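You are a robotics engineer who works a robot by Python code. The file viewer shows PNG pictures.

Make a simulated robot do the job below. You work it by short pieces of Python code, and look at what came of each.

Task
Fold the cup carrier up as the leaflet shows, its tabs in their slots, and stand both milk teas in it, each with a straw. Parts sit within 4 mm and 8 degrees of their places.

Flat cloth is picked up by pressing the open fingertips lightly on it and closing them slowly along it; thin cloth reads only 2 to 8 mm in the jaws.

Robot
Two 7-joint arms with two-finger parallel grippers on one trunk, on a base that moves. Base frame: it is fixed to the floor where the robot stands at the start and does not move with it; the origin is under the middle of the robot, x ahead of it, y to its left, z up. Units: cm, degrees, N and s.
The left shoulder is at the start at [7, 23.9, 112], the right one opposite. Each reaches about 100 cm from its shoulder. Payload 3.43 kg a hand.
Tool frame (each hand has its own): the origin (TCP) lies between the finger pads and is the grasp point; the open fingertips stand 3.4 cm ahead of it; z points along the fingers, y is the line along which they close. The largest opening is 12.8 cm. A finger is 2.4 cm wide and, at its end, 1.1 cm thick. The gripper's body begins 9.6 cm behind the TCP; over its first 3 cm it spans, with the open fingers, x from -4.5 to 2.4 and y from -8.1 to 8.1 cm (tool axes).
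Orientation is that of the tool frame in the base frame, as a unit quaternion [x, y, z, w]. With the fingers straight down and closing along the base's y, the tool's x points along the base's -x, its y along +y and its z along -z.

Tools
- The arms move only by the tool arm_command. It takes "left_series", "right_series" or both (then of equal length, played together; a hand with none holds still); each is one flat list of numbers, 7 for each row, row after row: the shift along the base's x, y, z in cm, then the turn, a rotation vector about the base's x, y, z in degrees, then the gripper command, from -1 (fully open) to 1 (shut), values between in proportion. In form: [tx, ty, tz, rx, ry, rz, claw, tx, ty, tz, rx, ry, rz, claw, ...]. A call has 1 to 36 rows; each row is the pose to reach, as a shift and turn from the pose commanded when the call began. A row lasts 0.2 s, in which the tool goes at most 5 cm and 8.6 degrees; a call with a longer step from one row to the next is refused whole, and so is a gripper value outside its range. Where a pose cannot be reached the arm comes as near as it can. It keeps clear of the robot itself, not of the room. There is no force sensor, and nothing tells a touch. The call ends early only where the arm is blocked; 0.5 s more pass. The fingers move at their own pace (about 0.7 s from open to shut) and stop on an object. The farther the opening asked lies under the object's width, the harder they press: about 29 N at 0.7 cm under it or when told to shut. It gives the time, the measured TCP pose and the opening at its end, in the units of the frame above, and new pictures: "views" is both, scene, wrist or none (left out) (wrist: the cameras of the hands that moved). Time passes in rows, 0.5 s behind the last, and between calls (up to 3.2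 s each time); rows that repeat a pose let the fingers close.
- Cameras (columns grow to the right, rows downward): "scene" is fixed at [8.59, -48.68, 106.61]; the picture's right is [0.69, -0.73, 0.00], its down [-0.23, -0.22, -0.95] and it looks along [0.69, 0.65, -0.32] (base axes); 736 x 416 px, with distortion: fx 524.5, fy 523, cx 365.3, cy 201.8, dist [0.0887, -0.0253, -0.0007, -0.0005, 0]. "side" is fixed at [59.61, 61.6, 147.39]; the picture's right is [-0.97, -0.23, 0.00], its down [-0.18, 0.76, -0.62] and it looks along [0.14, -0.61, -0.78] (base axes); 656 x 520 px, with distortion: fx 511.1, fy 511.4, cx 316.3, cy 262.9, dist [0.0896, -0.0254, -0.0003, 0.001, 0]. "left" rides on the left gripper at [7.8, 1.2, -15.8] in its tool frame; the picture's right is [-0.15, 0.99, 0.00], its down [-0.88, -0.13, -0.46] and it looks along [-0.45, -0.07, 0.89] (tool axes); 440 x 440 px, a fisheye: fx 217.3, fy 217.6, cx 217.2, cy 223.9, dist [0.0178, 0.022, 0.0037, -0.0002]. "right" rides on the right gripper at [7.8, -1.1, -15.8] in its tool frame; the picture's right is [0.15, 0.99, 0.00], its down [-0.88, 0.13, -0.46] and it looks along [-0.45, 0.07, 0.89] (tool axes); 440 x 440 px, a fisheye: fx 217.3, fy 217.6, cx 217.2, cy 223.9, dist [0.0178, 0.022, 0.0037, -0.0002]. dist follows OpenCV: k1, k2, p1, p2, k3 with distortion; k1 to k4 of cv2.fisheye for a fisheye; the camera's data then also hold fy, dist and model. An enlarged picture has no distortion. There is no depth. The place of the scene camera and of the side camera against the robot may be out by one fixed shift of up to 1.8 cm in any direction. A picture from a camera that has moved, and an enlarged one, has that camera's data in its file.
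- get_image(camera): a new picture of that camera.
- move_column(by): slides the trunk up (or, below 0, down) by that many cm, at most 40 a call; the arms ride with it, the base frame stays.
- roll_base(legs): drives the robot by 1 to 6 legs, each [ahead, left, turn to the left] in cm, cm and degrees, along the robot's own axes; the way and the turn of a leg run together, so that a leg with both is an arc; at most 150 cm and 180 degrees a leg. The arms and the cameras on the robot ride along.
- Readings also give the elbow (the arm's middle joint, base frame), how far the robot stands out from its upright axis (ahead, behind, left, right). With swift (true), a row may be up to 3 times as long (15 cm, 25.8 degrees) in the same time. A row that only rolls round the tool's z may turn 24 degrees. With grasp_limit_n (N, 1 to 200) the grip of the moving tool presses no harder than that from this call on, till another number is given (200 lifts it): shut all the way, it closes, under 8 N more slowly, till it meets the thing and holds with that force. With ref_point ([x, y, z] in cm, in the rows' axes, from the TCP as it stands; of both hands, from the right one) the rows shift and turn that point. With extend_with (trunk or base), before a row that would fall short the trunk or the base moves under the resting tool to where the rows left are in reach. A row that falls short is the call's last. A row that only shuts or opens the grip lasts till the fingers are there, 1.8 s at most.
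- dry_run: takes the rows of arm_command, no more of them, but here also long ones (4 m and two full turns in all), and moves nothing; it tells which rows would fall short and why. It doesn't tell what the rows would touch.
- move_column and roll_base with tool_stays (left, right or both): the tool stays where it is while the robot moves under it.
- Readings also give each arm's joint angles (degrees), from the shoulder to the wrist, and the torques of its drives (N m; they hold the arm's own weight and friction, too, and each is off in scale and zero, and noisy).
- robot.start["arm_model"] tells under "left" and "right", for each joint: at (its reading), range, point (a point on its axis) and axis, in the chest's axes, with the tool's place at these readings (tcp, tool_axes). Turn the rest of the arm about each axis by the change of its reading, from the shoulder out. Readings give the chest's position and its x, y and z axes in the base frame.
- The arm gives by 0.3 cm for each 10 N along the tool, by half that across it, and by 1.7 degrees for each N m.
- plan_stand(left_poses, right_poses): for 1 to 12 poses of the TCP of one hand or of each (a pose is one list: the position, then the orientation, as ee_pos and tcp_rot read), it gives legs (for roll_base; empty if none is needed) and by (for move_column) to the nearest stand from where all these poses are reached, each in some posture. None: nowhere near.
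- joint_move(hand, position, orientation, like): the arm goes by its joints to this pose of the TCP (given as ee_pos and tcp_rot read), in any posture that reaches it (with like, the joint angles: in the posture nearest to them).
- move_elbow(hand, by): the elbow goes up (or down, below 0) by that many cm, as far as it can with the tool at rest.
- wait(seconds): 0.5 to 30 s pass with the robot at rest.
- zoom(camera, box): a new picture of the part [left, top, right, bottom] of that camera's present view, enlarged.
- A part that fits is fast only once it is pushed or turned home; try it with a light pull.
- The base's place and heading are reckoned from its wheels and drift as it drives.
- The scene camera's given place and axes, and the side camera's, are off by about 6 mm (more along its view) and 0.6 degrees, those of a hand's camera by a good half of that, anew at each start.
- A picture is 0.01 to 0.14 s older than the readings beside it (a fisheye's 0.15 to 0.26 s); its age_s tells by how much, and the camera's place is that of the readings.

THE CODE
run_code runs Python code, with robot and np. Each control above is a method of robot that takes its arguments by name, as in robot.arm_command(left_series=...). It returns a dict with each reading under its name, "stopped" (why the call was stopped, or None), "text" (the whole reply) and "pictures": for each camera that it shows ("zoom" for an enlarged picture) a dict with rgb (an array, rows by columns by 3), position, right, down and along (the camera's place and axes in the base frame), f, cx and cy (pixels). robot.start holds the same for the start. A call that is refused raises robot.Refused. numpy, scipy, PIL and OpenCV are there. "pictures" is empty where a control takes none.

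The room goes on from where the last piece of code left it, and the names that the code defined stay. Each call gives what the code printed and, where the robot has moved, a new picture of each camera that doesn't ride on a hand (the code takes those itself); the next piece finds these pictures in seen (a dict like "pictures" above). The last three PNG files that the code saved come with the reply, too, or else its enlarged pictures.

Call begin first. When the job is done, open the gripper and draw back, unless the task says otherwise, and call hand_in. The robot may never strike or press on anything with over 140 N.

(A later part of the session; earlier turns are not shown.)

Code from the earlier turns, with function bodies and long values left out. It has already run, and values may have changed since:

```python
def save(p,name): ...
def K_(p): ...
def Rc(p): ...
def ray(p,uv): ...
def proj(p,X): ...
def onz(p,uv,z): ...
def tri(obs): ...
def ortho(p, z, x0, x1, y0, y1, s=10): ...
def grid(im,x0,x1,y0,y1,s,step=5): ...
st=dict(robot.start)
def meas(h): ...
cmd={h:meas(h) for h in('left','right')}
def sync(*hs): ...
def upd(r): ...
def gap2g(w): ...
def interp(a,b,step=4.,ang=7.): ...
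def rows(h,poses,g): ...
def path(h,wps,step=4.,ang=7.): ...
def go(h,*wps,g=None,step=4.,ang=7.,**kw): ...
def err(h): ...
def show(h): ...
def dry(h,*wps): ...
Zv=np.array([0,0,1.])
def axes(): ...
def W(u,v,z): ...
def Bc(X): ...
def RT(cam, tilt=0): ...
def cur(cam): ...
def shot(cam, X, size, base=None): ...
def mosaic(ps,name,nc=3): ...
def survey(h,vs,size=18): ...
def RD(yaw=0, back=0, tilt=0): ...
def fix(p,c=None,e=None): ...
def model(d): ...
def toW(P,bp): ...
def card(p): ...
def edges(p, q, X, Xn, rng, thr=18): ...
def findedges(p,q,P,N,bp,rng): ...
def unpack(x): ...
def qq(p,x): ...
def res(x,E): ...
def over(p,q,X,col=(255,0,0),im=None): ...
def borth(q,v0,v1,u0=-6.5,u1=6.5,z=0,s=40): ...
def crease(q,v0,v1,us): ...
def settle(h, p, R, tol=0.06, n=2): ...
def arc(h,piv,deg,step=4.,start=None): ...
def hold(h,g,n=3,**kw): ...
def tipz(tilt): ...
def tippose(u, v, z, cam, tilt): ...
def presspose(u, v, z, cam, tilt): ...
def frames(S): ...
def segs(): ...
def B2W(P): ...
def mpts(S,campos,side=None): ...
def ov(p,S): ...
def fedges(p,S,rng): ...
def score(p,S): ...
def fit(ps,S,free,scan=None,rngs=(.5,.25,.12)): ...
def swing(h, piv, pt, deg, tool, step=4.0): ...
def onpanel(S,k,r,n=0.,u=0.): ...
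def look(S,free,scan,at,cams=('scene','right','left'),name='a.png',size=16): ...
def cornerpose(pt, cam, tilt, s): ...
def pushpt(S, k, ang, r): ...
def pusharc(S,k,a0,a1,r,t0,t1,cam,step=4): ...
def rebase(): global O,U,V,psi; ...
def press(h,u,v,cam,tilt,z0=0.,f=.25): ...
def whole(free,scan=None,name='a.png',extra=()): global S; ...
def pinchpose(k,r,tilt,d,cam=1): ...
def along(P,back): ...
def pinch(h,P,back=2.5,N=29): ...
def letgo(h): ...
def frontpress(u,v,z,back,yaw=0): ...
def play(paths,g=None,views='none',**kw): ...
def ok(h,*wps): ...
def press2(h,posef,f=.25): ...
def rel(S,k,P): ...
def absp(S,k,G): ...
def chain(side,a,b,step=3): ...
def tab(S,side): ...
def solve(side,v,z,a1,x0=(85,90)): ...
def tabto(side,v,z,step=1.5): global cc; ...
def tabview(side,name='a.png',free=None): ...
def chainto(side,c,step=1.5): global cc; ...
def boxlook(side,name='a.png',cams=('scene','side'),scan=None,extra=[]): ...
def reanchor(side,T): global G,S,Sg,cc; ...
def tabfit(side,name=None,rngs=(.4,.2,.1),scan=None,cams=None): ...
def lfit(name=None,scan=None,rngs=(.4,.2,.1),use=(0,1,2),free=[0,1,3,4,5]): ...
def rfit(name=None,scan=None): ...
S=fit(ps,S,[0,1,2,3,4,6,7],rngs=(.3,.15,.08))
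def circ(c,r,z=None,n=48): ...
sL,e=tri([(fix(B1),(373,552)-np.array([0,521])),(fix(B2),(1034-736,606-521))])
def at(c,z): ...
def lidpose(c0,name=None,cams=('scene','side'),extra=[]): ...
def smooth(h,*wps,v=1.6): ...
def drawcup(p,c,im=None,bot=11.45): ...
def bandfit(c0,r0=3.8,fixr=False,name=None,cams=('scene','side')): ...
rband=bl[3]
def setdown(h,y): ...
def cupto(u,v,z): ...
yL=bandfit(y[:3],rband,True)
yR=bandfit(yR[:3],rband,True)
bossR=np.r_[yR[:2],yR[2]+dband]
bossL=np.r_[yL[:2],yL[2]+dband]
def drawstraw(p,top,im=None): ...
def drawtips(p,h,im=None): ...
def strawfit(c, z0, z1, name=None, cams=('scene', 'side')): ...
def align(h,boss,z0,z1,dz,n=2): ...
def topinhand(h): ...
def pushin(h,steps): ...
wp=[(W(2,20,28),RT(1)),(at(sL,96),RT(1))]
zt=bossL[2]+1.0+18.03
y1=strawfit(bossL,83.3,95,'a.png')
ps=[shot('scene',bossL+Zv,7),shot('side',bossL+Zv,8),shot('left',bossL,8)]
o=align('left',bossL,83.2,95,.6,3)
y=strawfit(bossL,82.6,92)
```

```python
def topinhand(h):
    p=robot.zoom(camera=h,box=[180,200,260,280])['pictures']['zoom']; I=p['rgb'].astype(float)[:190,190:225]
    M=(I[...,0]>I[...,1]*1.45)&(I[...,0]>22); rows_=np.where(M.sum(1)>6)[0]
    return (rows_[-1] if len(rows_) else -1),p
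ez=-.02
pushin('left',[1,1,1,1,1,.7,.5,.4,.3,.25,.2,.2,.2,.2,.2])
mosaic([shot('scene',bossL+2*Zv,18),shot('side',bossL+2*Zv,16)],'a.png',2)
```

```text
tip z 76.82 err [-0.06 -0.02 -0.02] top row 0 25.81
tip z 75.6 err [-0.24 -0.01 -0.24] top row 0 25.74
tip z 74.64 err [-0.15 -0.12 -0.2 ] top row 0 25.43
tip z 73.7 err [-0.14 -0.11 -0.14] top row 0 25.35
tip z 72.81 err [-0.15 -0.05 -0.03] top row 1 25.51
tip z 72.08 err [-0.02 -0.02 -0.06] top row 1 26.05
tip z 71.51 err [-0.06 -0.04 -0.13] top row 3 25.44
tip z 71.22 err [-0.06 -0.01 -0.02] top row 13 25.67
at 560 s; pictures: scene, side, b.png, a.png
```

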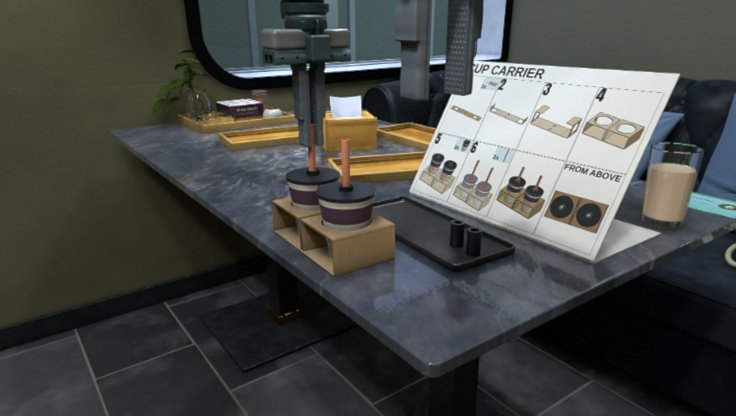

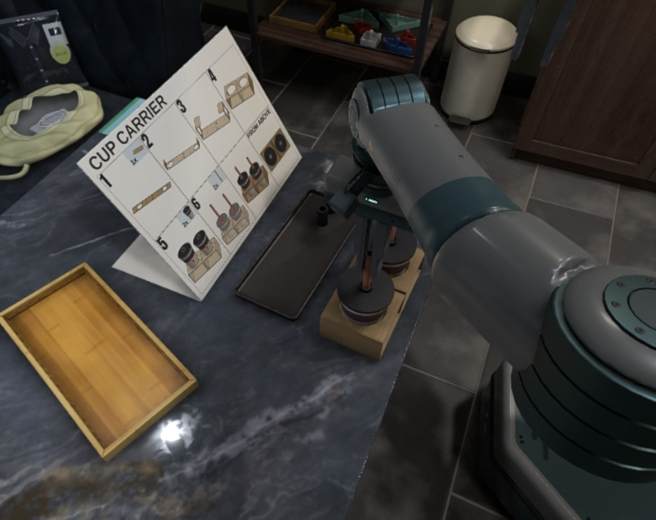

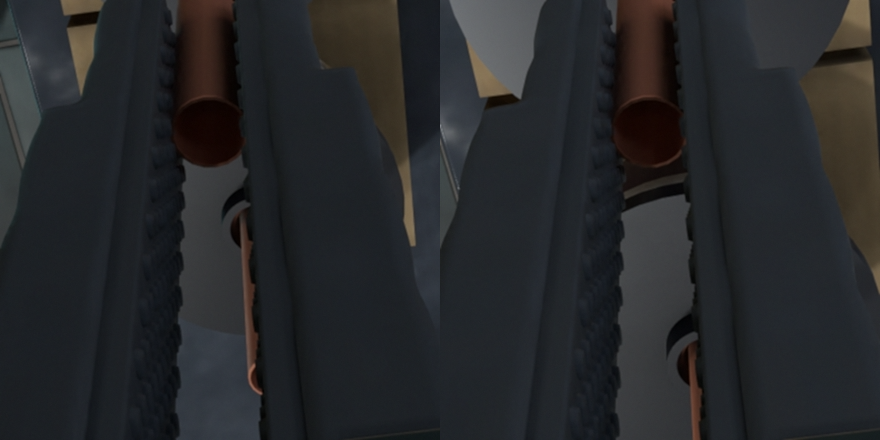

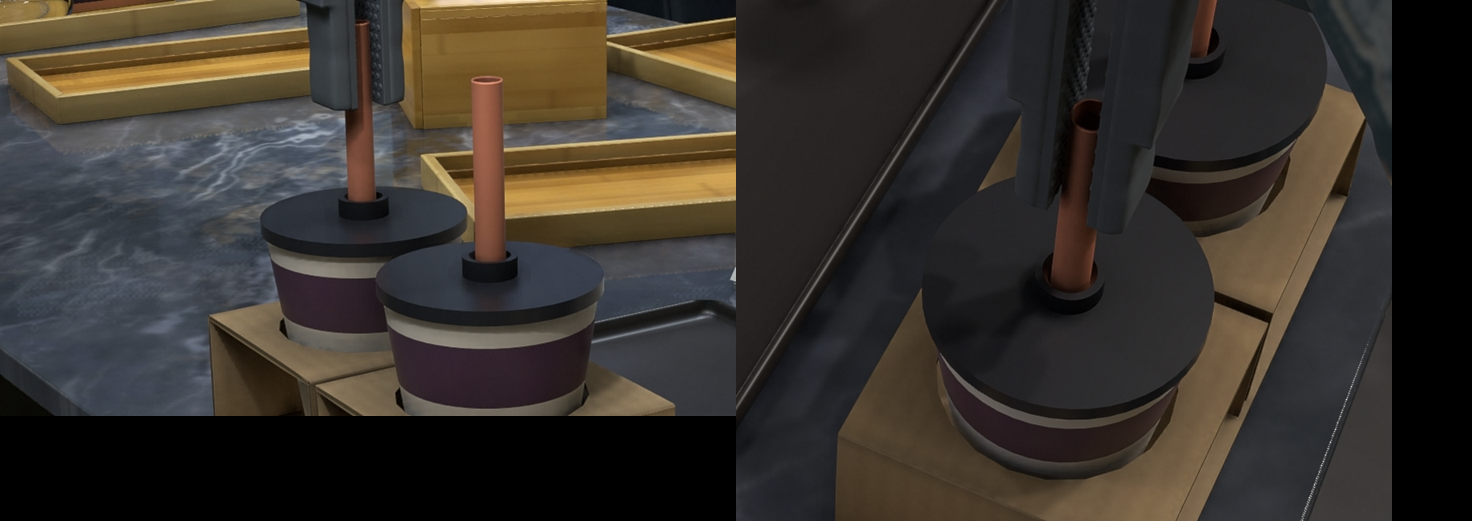

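```python
for dz in(.3,.25,.2,.2,.2,.2):
    go('left',(cmd['left'][0]-dz*Zv,RT(1))); e=err('left')[0]
    print(round(meas('left')[0][2]-18.03,2),e,st['left_joint torques'][0])
    if e[2]>.2: break
go('left',(cmd['left'][0]+.15*Zv,RT(1)))
hold('left',gap2g(3.6),3)
go('left',(cmd['left'][0]+8*Zv,RT(1)),step=1.5); sync('left')
wp=[(W(-4,14,29),RT(1)),(W(-16,38,28),RT(1,5))]; ok('left',*wp); go('left',*wp)
play({'left':[cmd['left']]*3,'right':[cmd['right']]*3},g=-1,grasp_limit_n=200)
upd(robot.wait(seconds=10))
yL=bandfit(yL[:3],rband,True); yR=bandfit(yR[:3],rband,True)
for b in(bossL,bossR): y=strawfit(b,82.6,87.8); print(y[:2]-b[:2])
ps=[shot('scene',W(0,-4,3),15),shot('scene',W(0,4,3),15),shot('side',W(0,-4,3),18),shot('side',W(0,4,3),18)]
T=fit(ps,S,[0,1,2,3,4,6,7],rngs=(.3,.15,.08))
a=shot('scene',W(0,0,9),24); b=shot('side',W(0,0,8),26)
mosaic([drawstraw(p,at(bossL,88.6),drawstraw(p,at(bossR,88.6))) for p in(a,b)],'a.png',2)
mosaic([shot('scene',W(-4.5,0,1.5),7),shot('side',W(-5,0,2),9)],'b.png',2)
```

```text
70.86 [-0.16 -0.02 -0.08] 25.58
70.67 [-0.2  -0.1  -0.02] 25.09
70.56 [-0.09  0.09  0.07] 23.6
70.56 [-0.04  0.08  0.27] 22.23
band [63.06 14.56 76.68  3.79] blank frame [0.03 5.25 6.44] 73 0.19
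band [60.77  4.31 76.67  3.79] blank frame [ 0.07 -5.26  6.43] 63 0.29
straw at z0 [63.05 14.55] lean deg [-0.15 -0.14] 40 0.18
[-0.03  0.04]
straw at z0 [60.81  4.25] lean deg [-0.17  0.06] 39 0.16
[ 0.06 -0.03]
fit [-0.01 -0.01  0.01 91.64 88.29 91.37 91.03 88.93 91.34] n 475 med 0.28
at 581 s; pictures: scene, side, a.png, b.png
```

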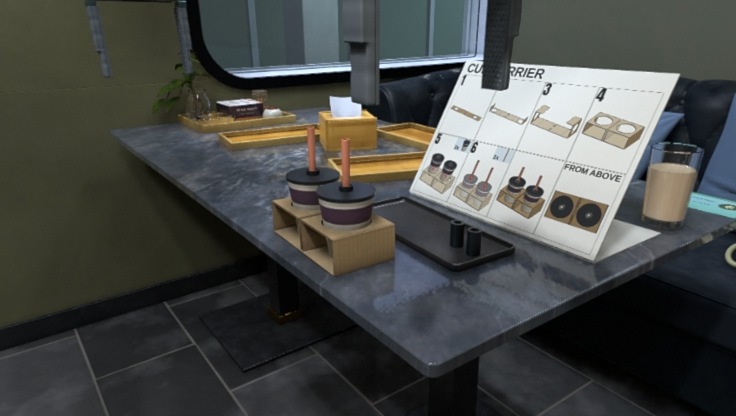

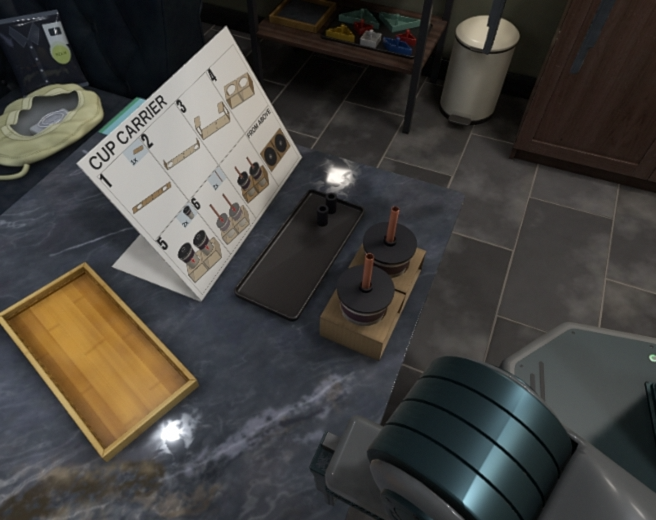

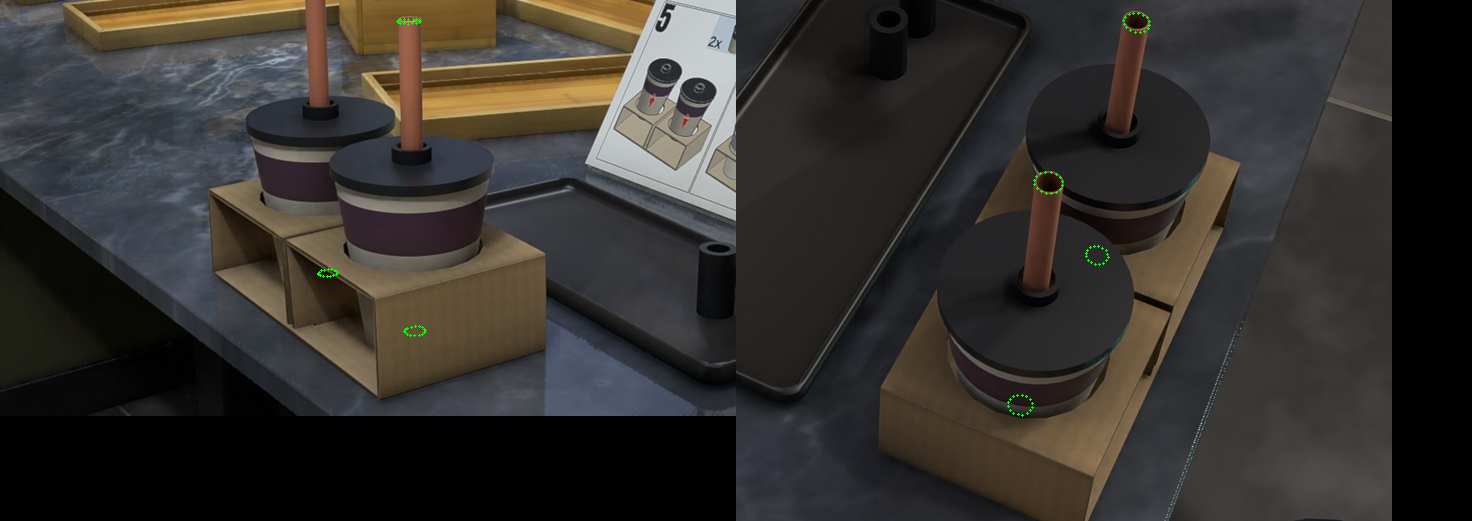

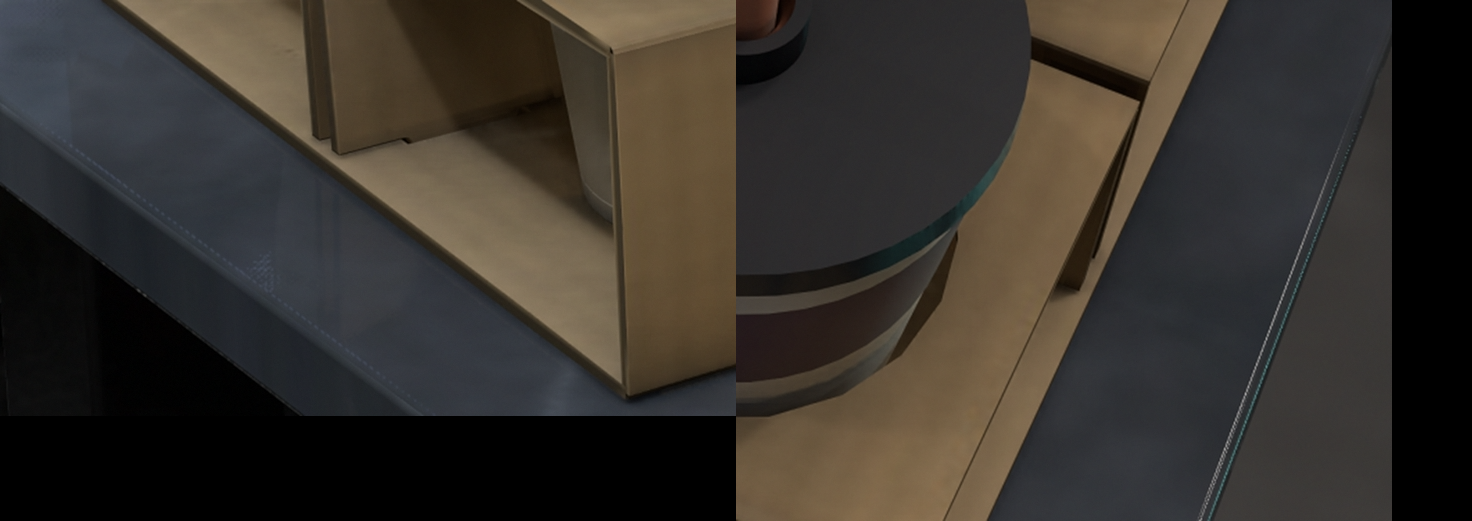

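```python
from PIL import Image
for cam in ("scene","side"):
    r = robot.get_image(camera=cam)
    p = r["pictures"][cam]
    im = Image.fromarray(np.asarray(p["rgb"]).astype(np.uint8))
    im = im.resize((im.width*2, im.height*2), Image.LANCZOS)
    im.save(f"last_{cam}.png")
print(r["text"][:800])
```

```text
taken
at 581 s; pictures: last_scene.png, last_side.png
```

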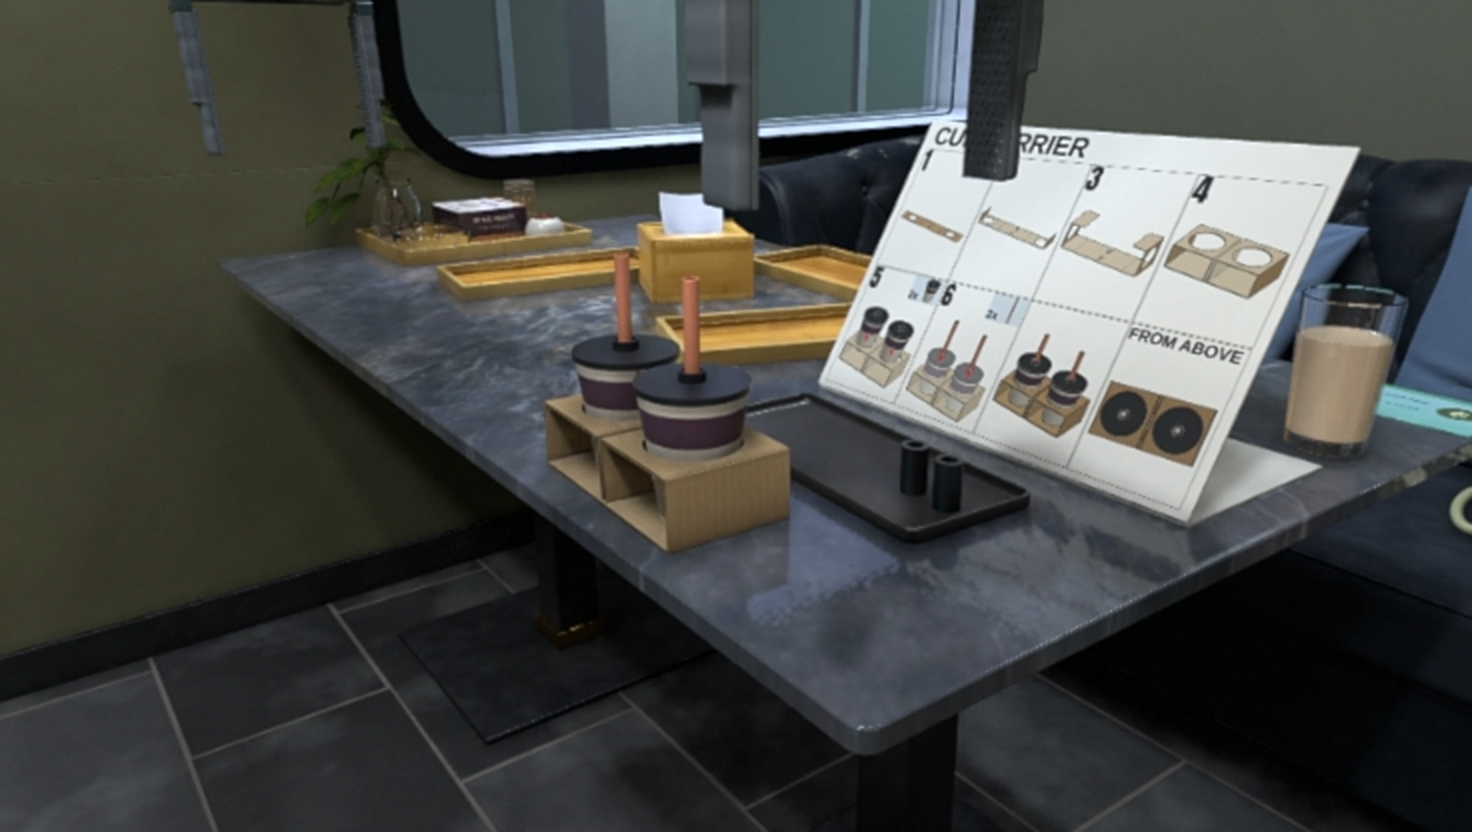

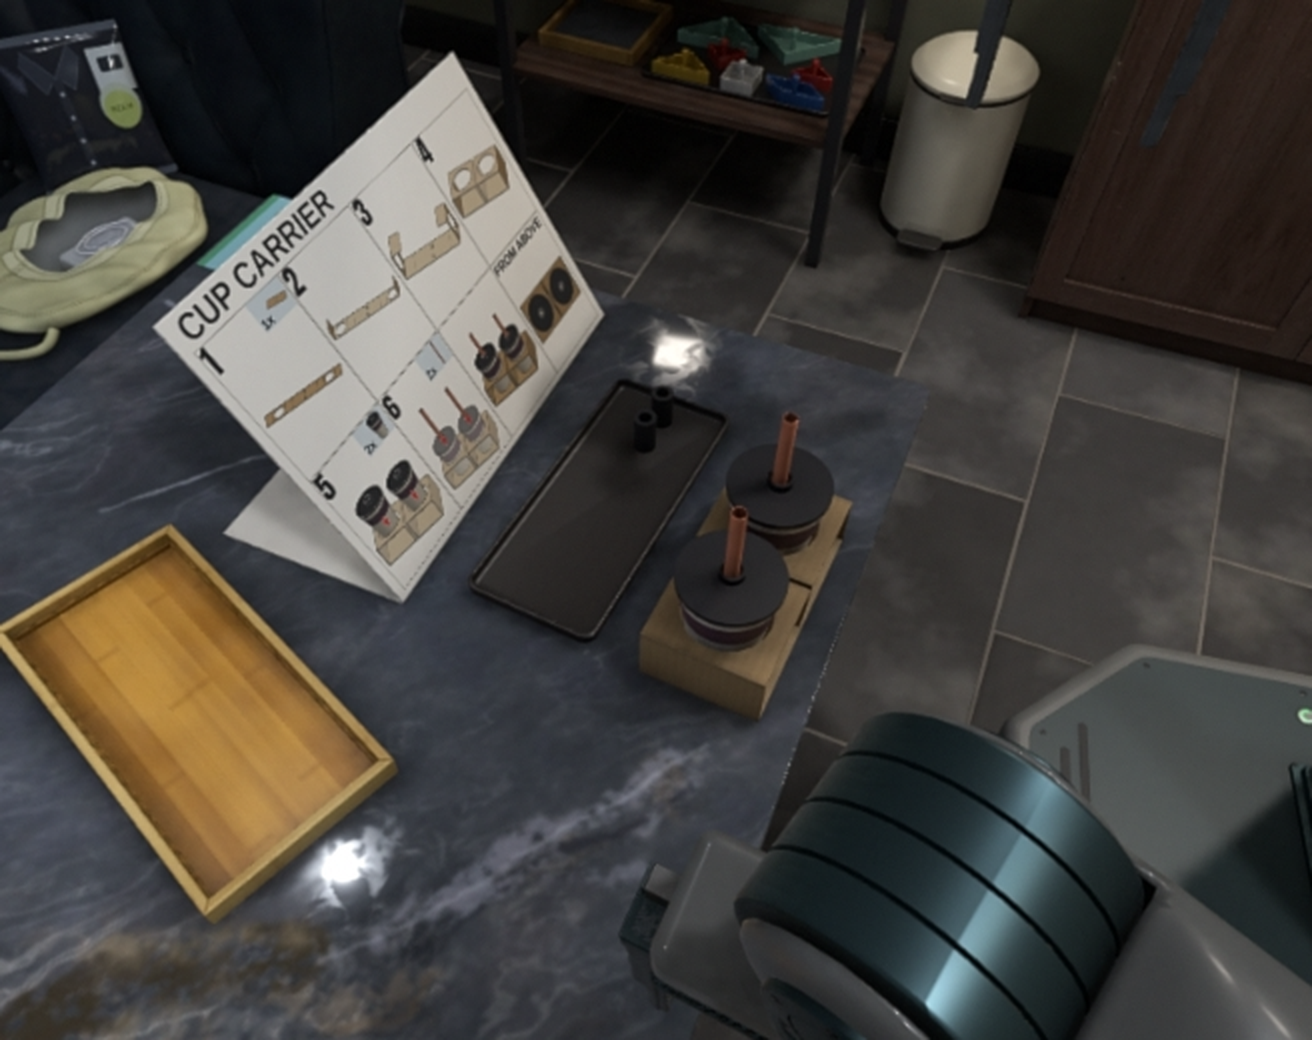

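Request:
hand_in()

```text
Handed in.
```

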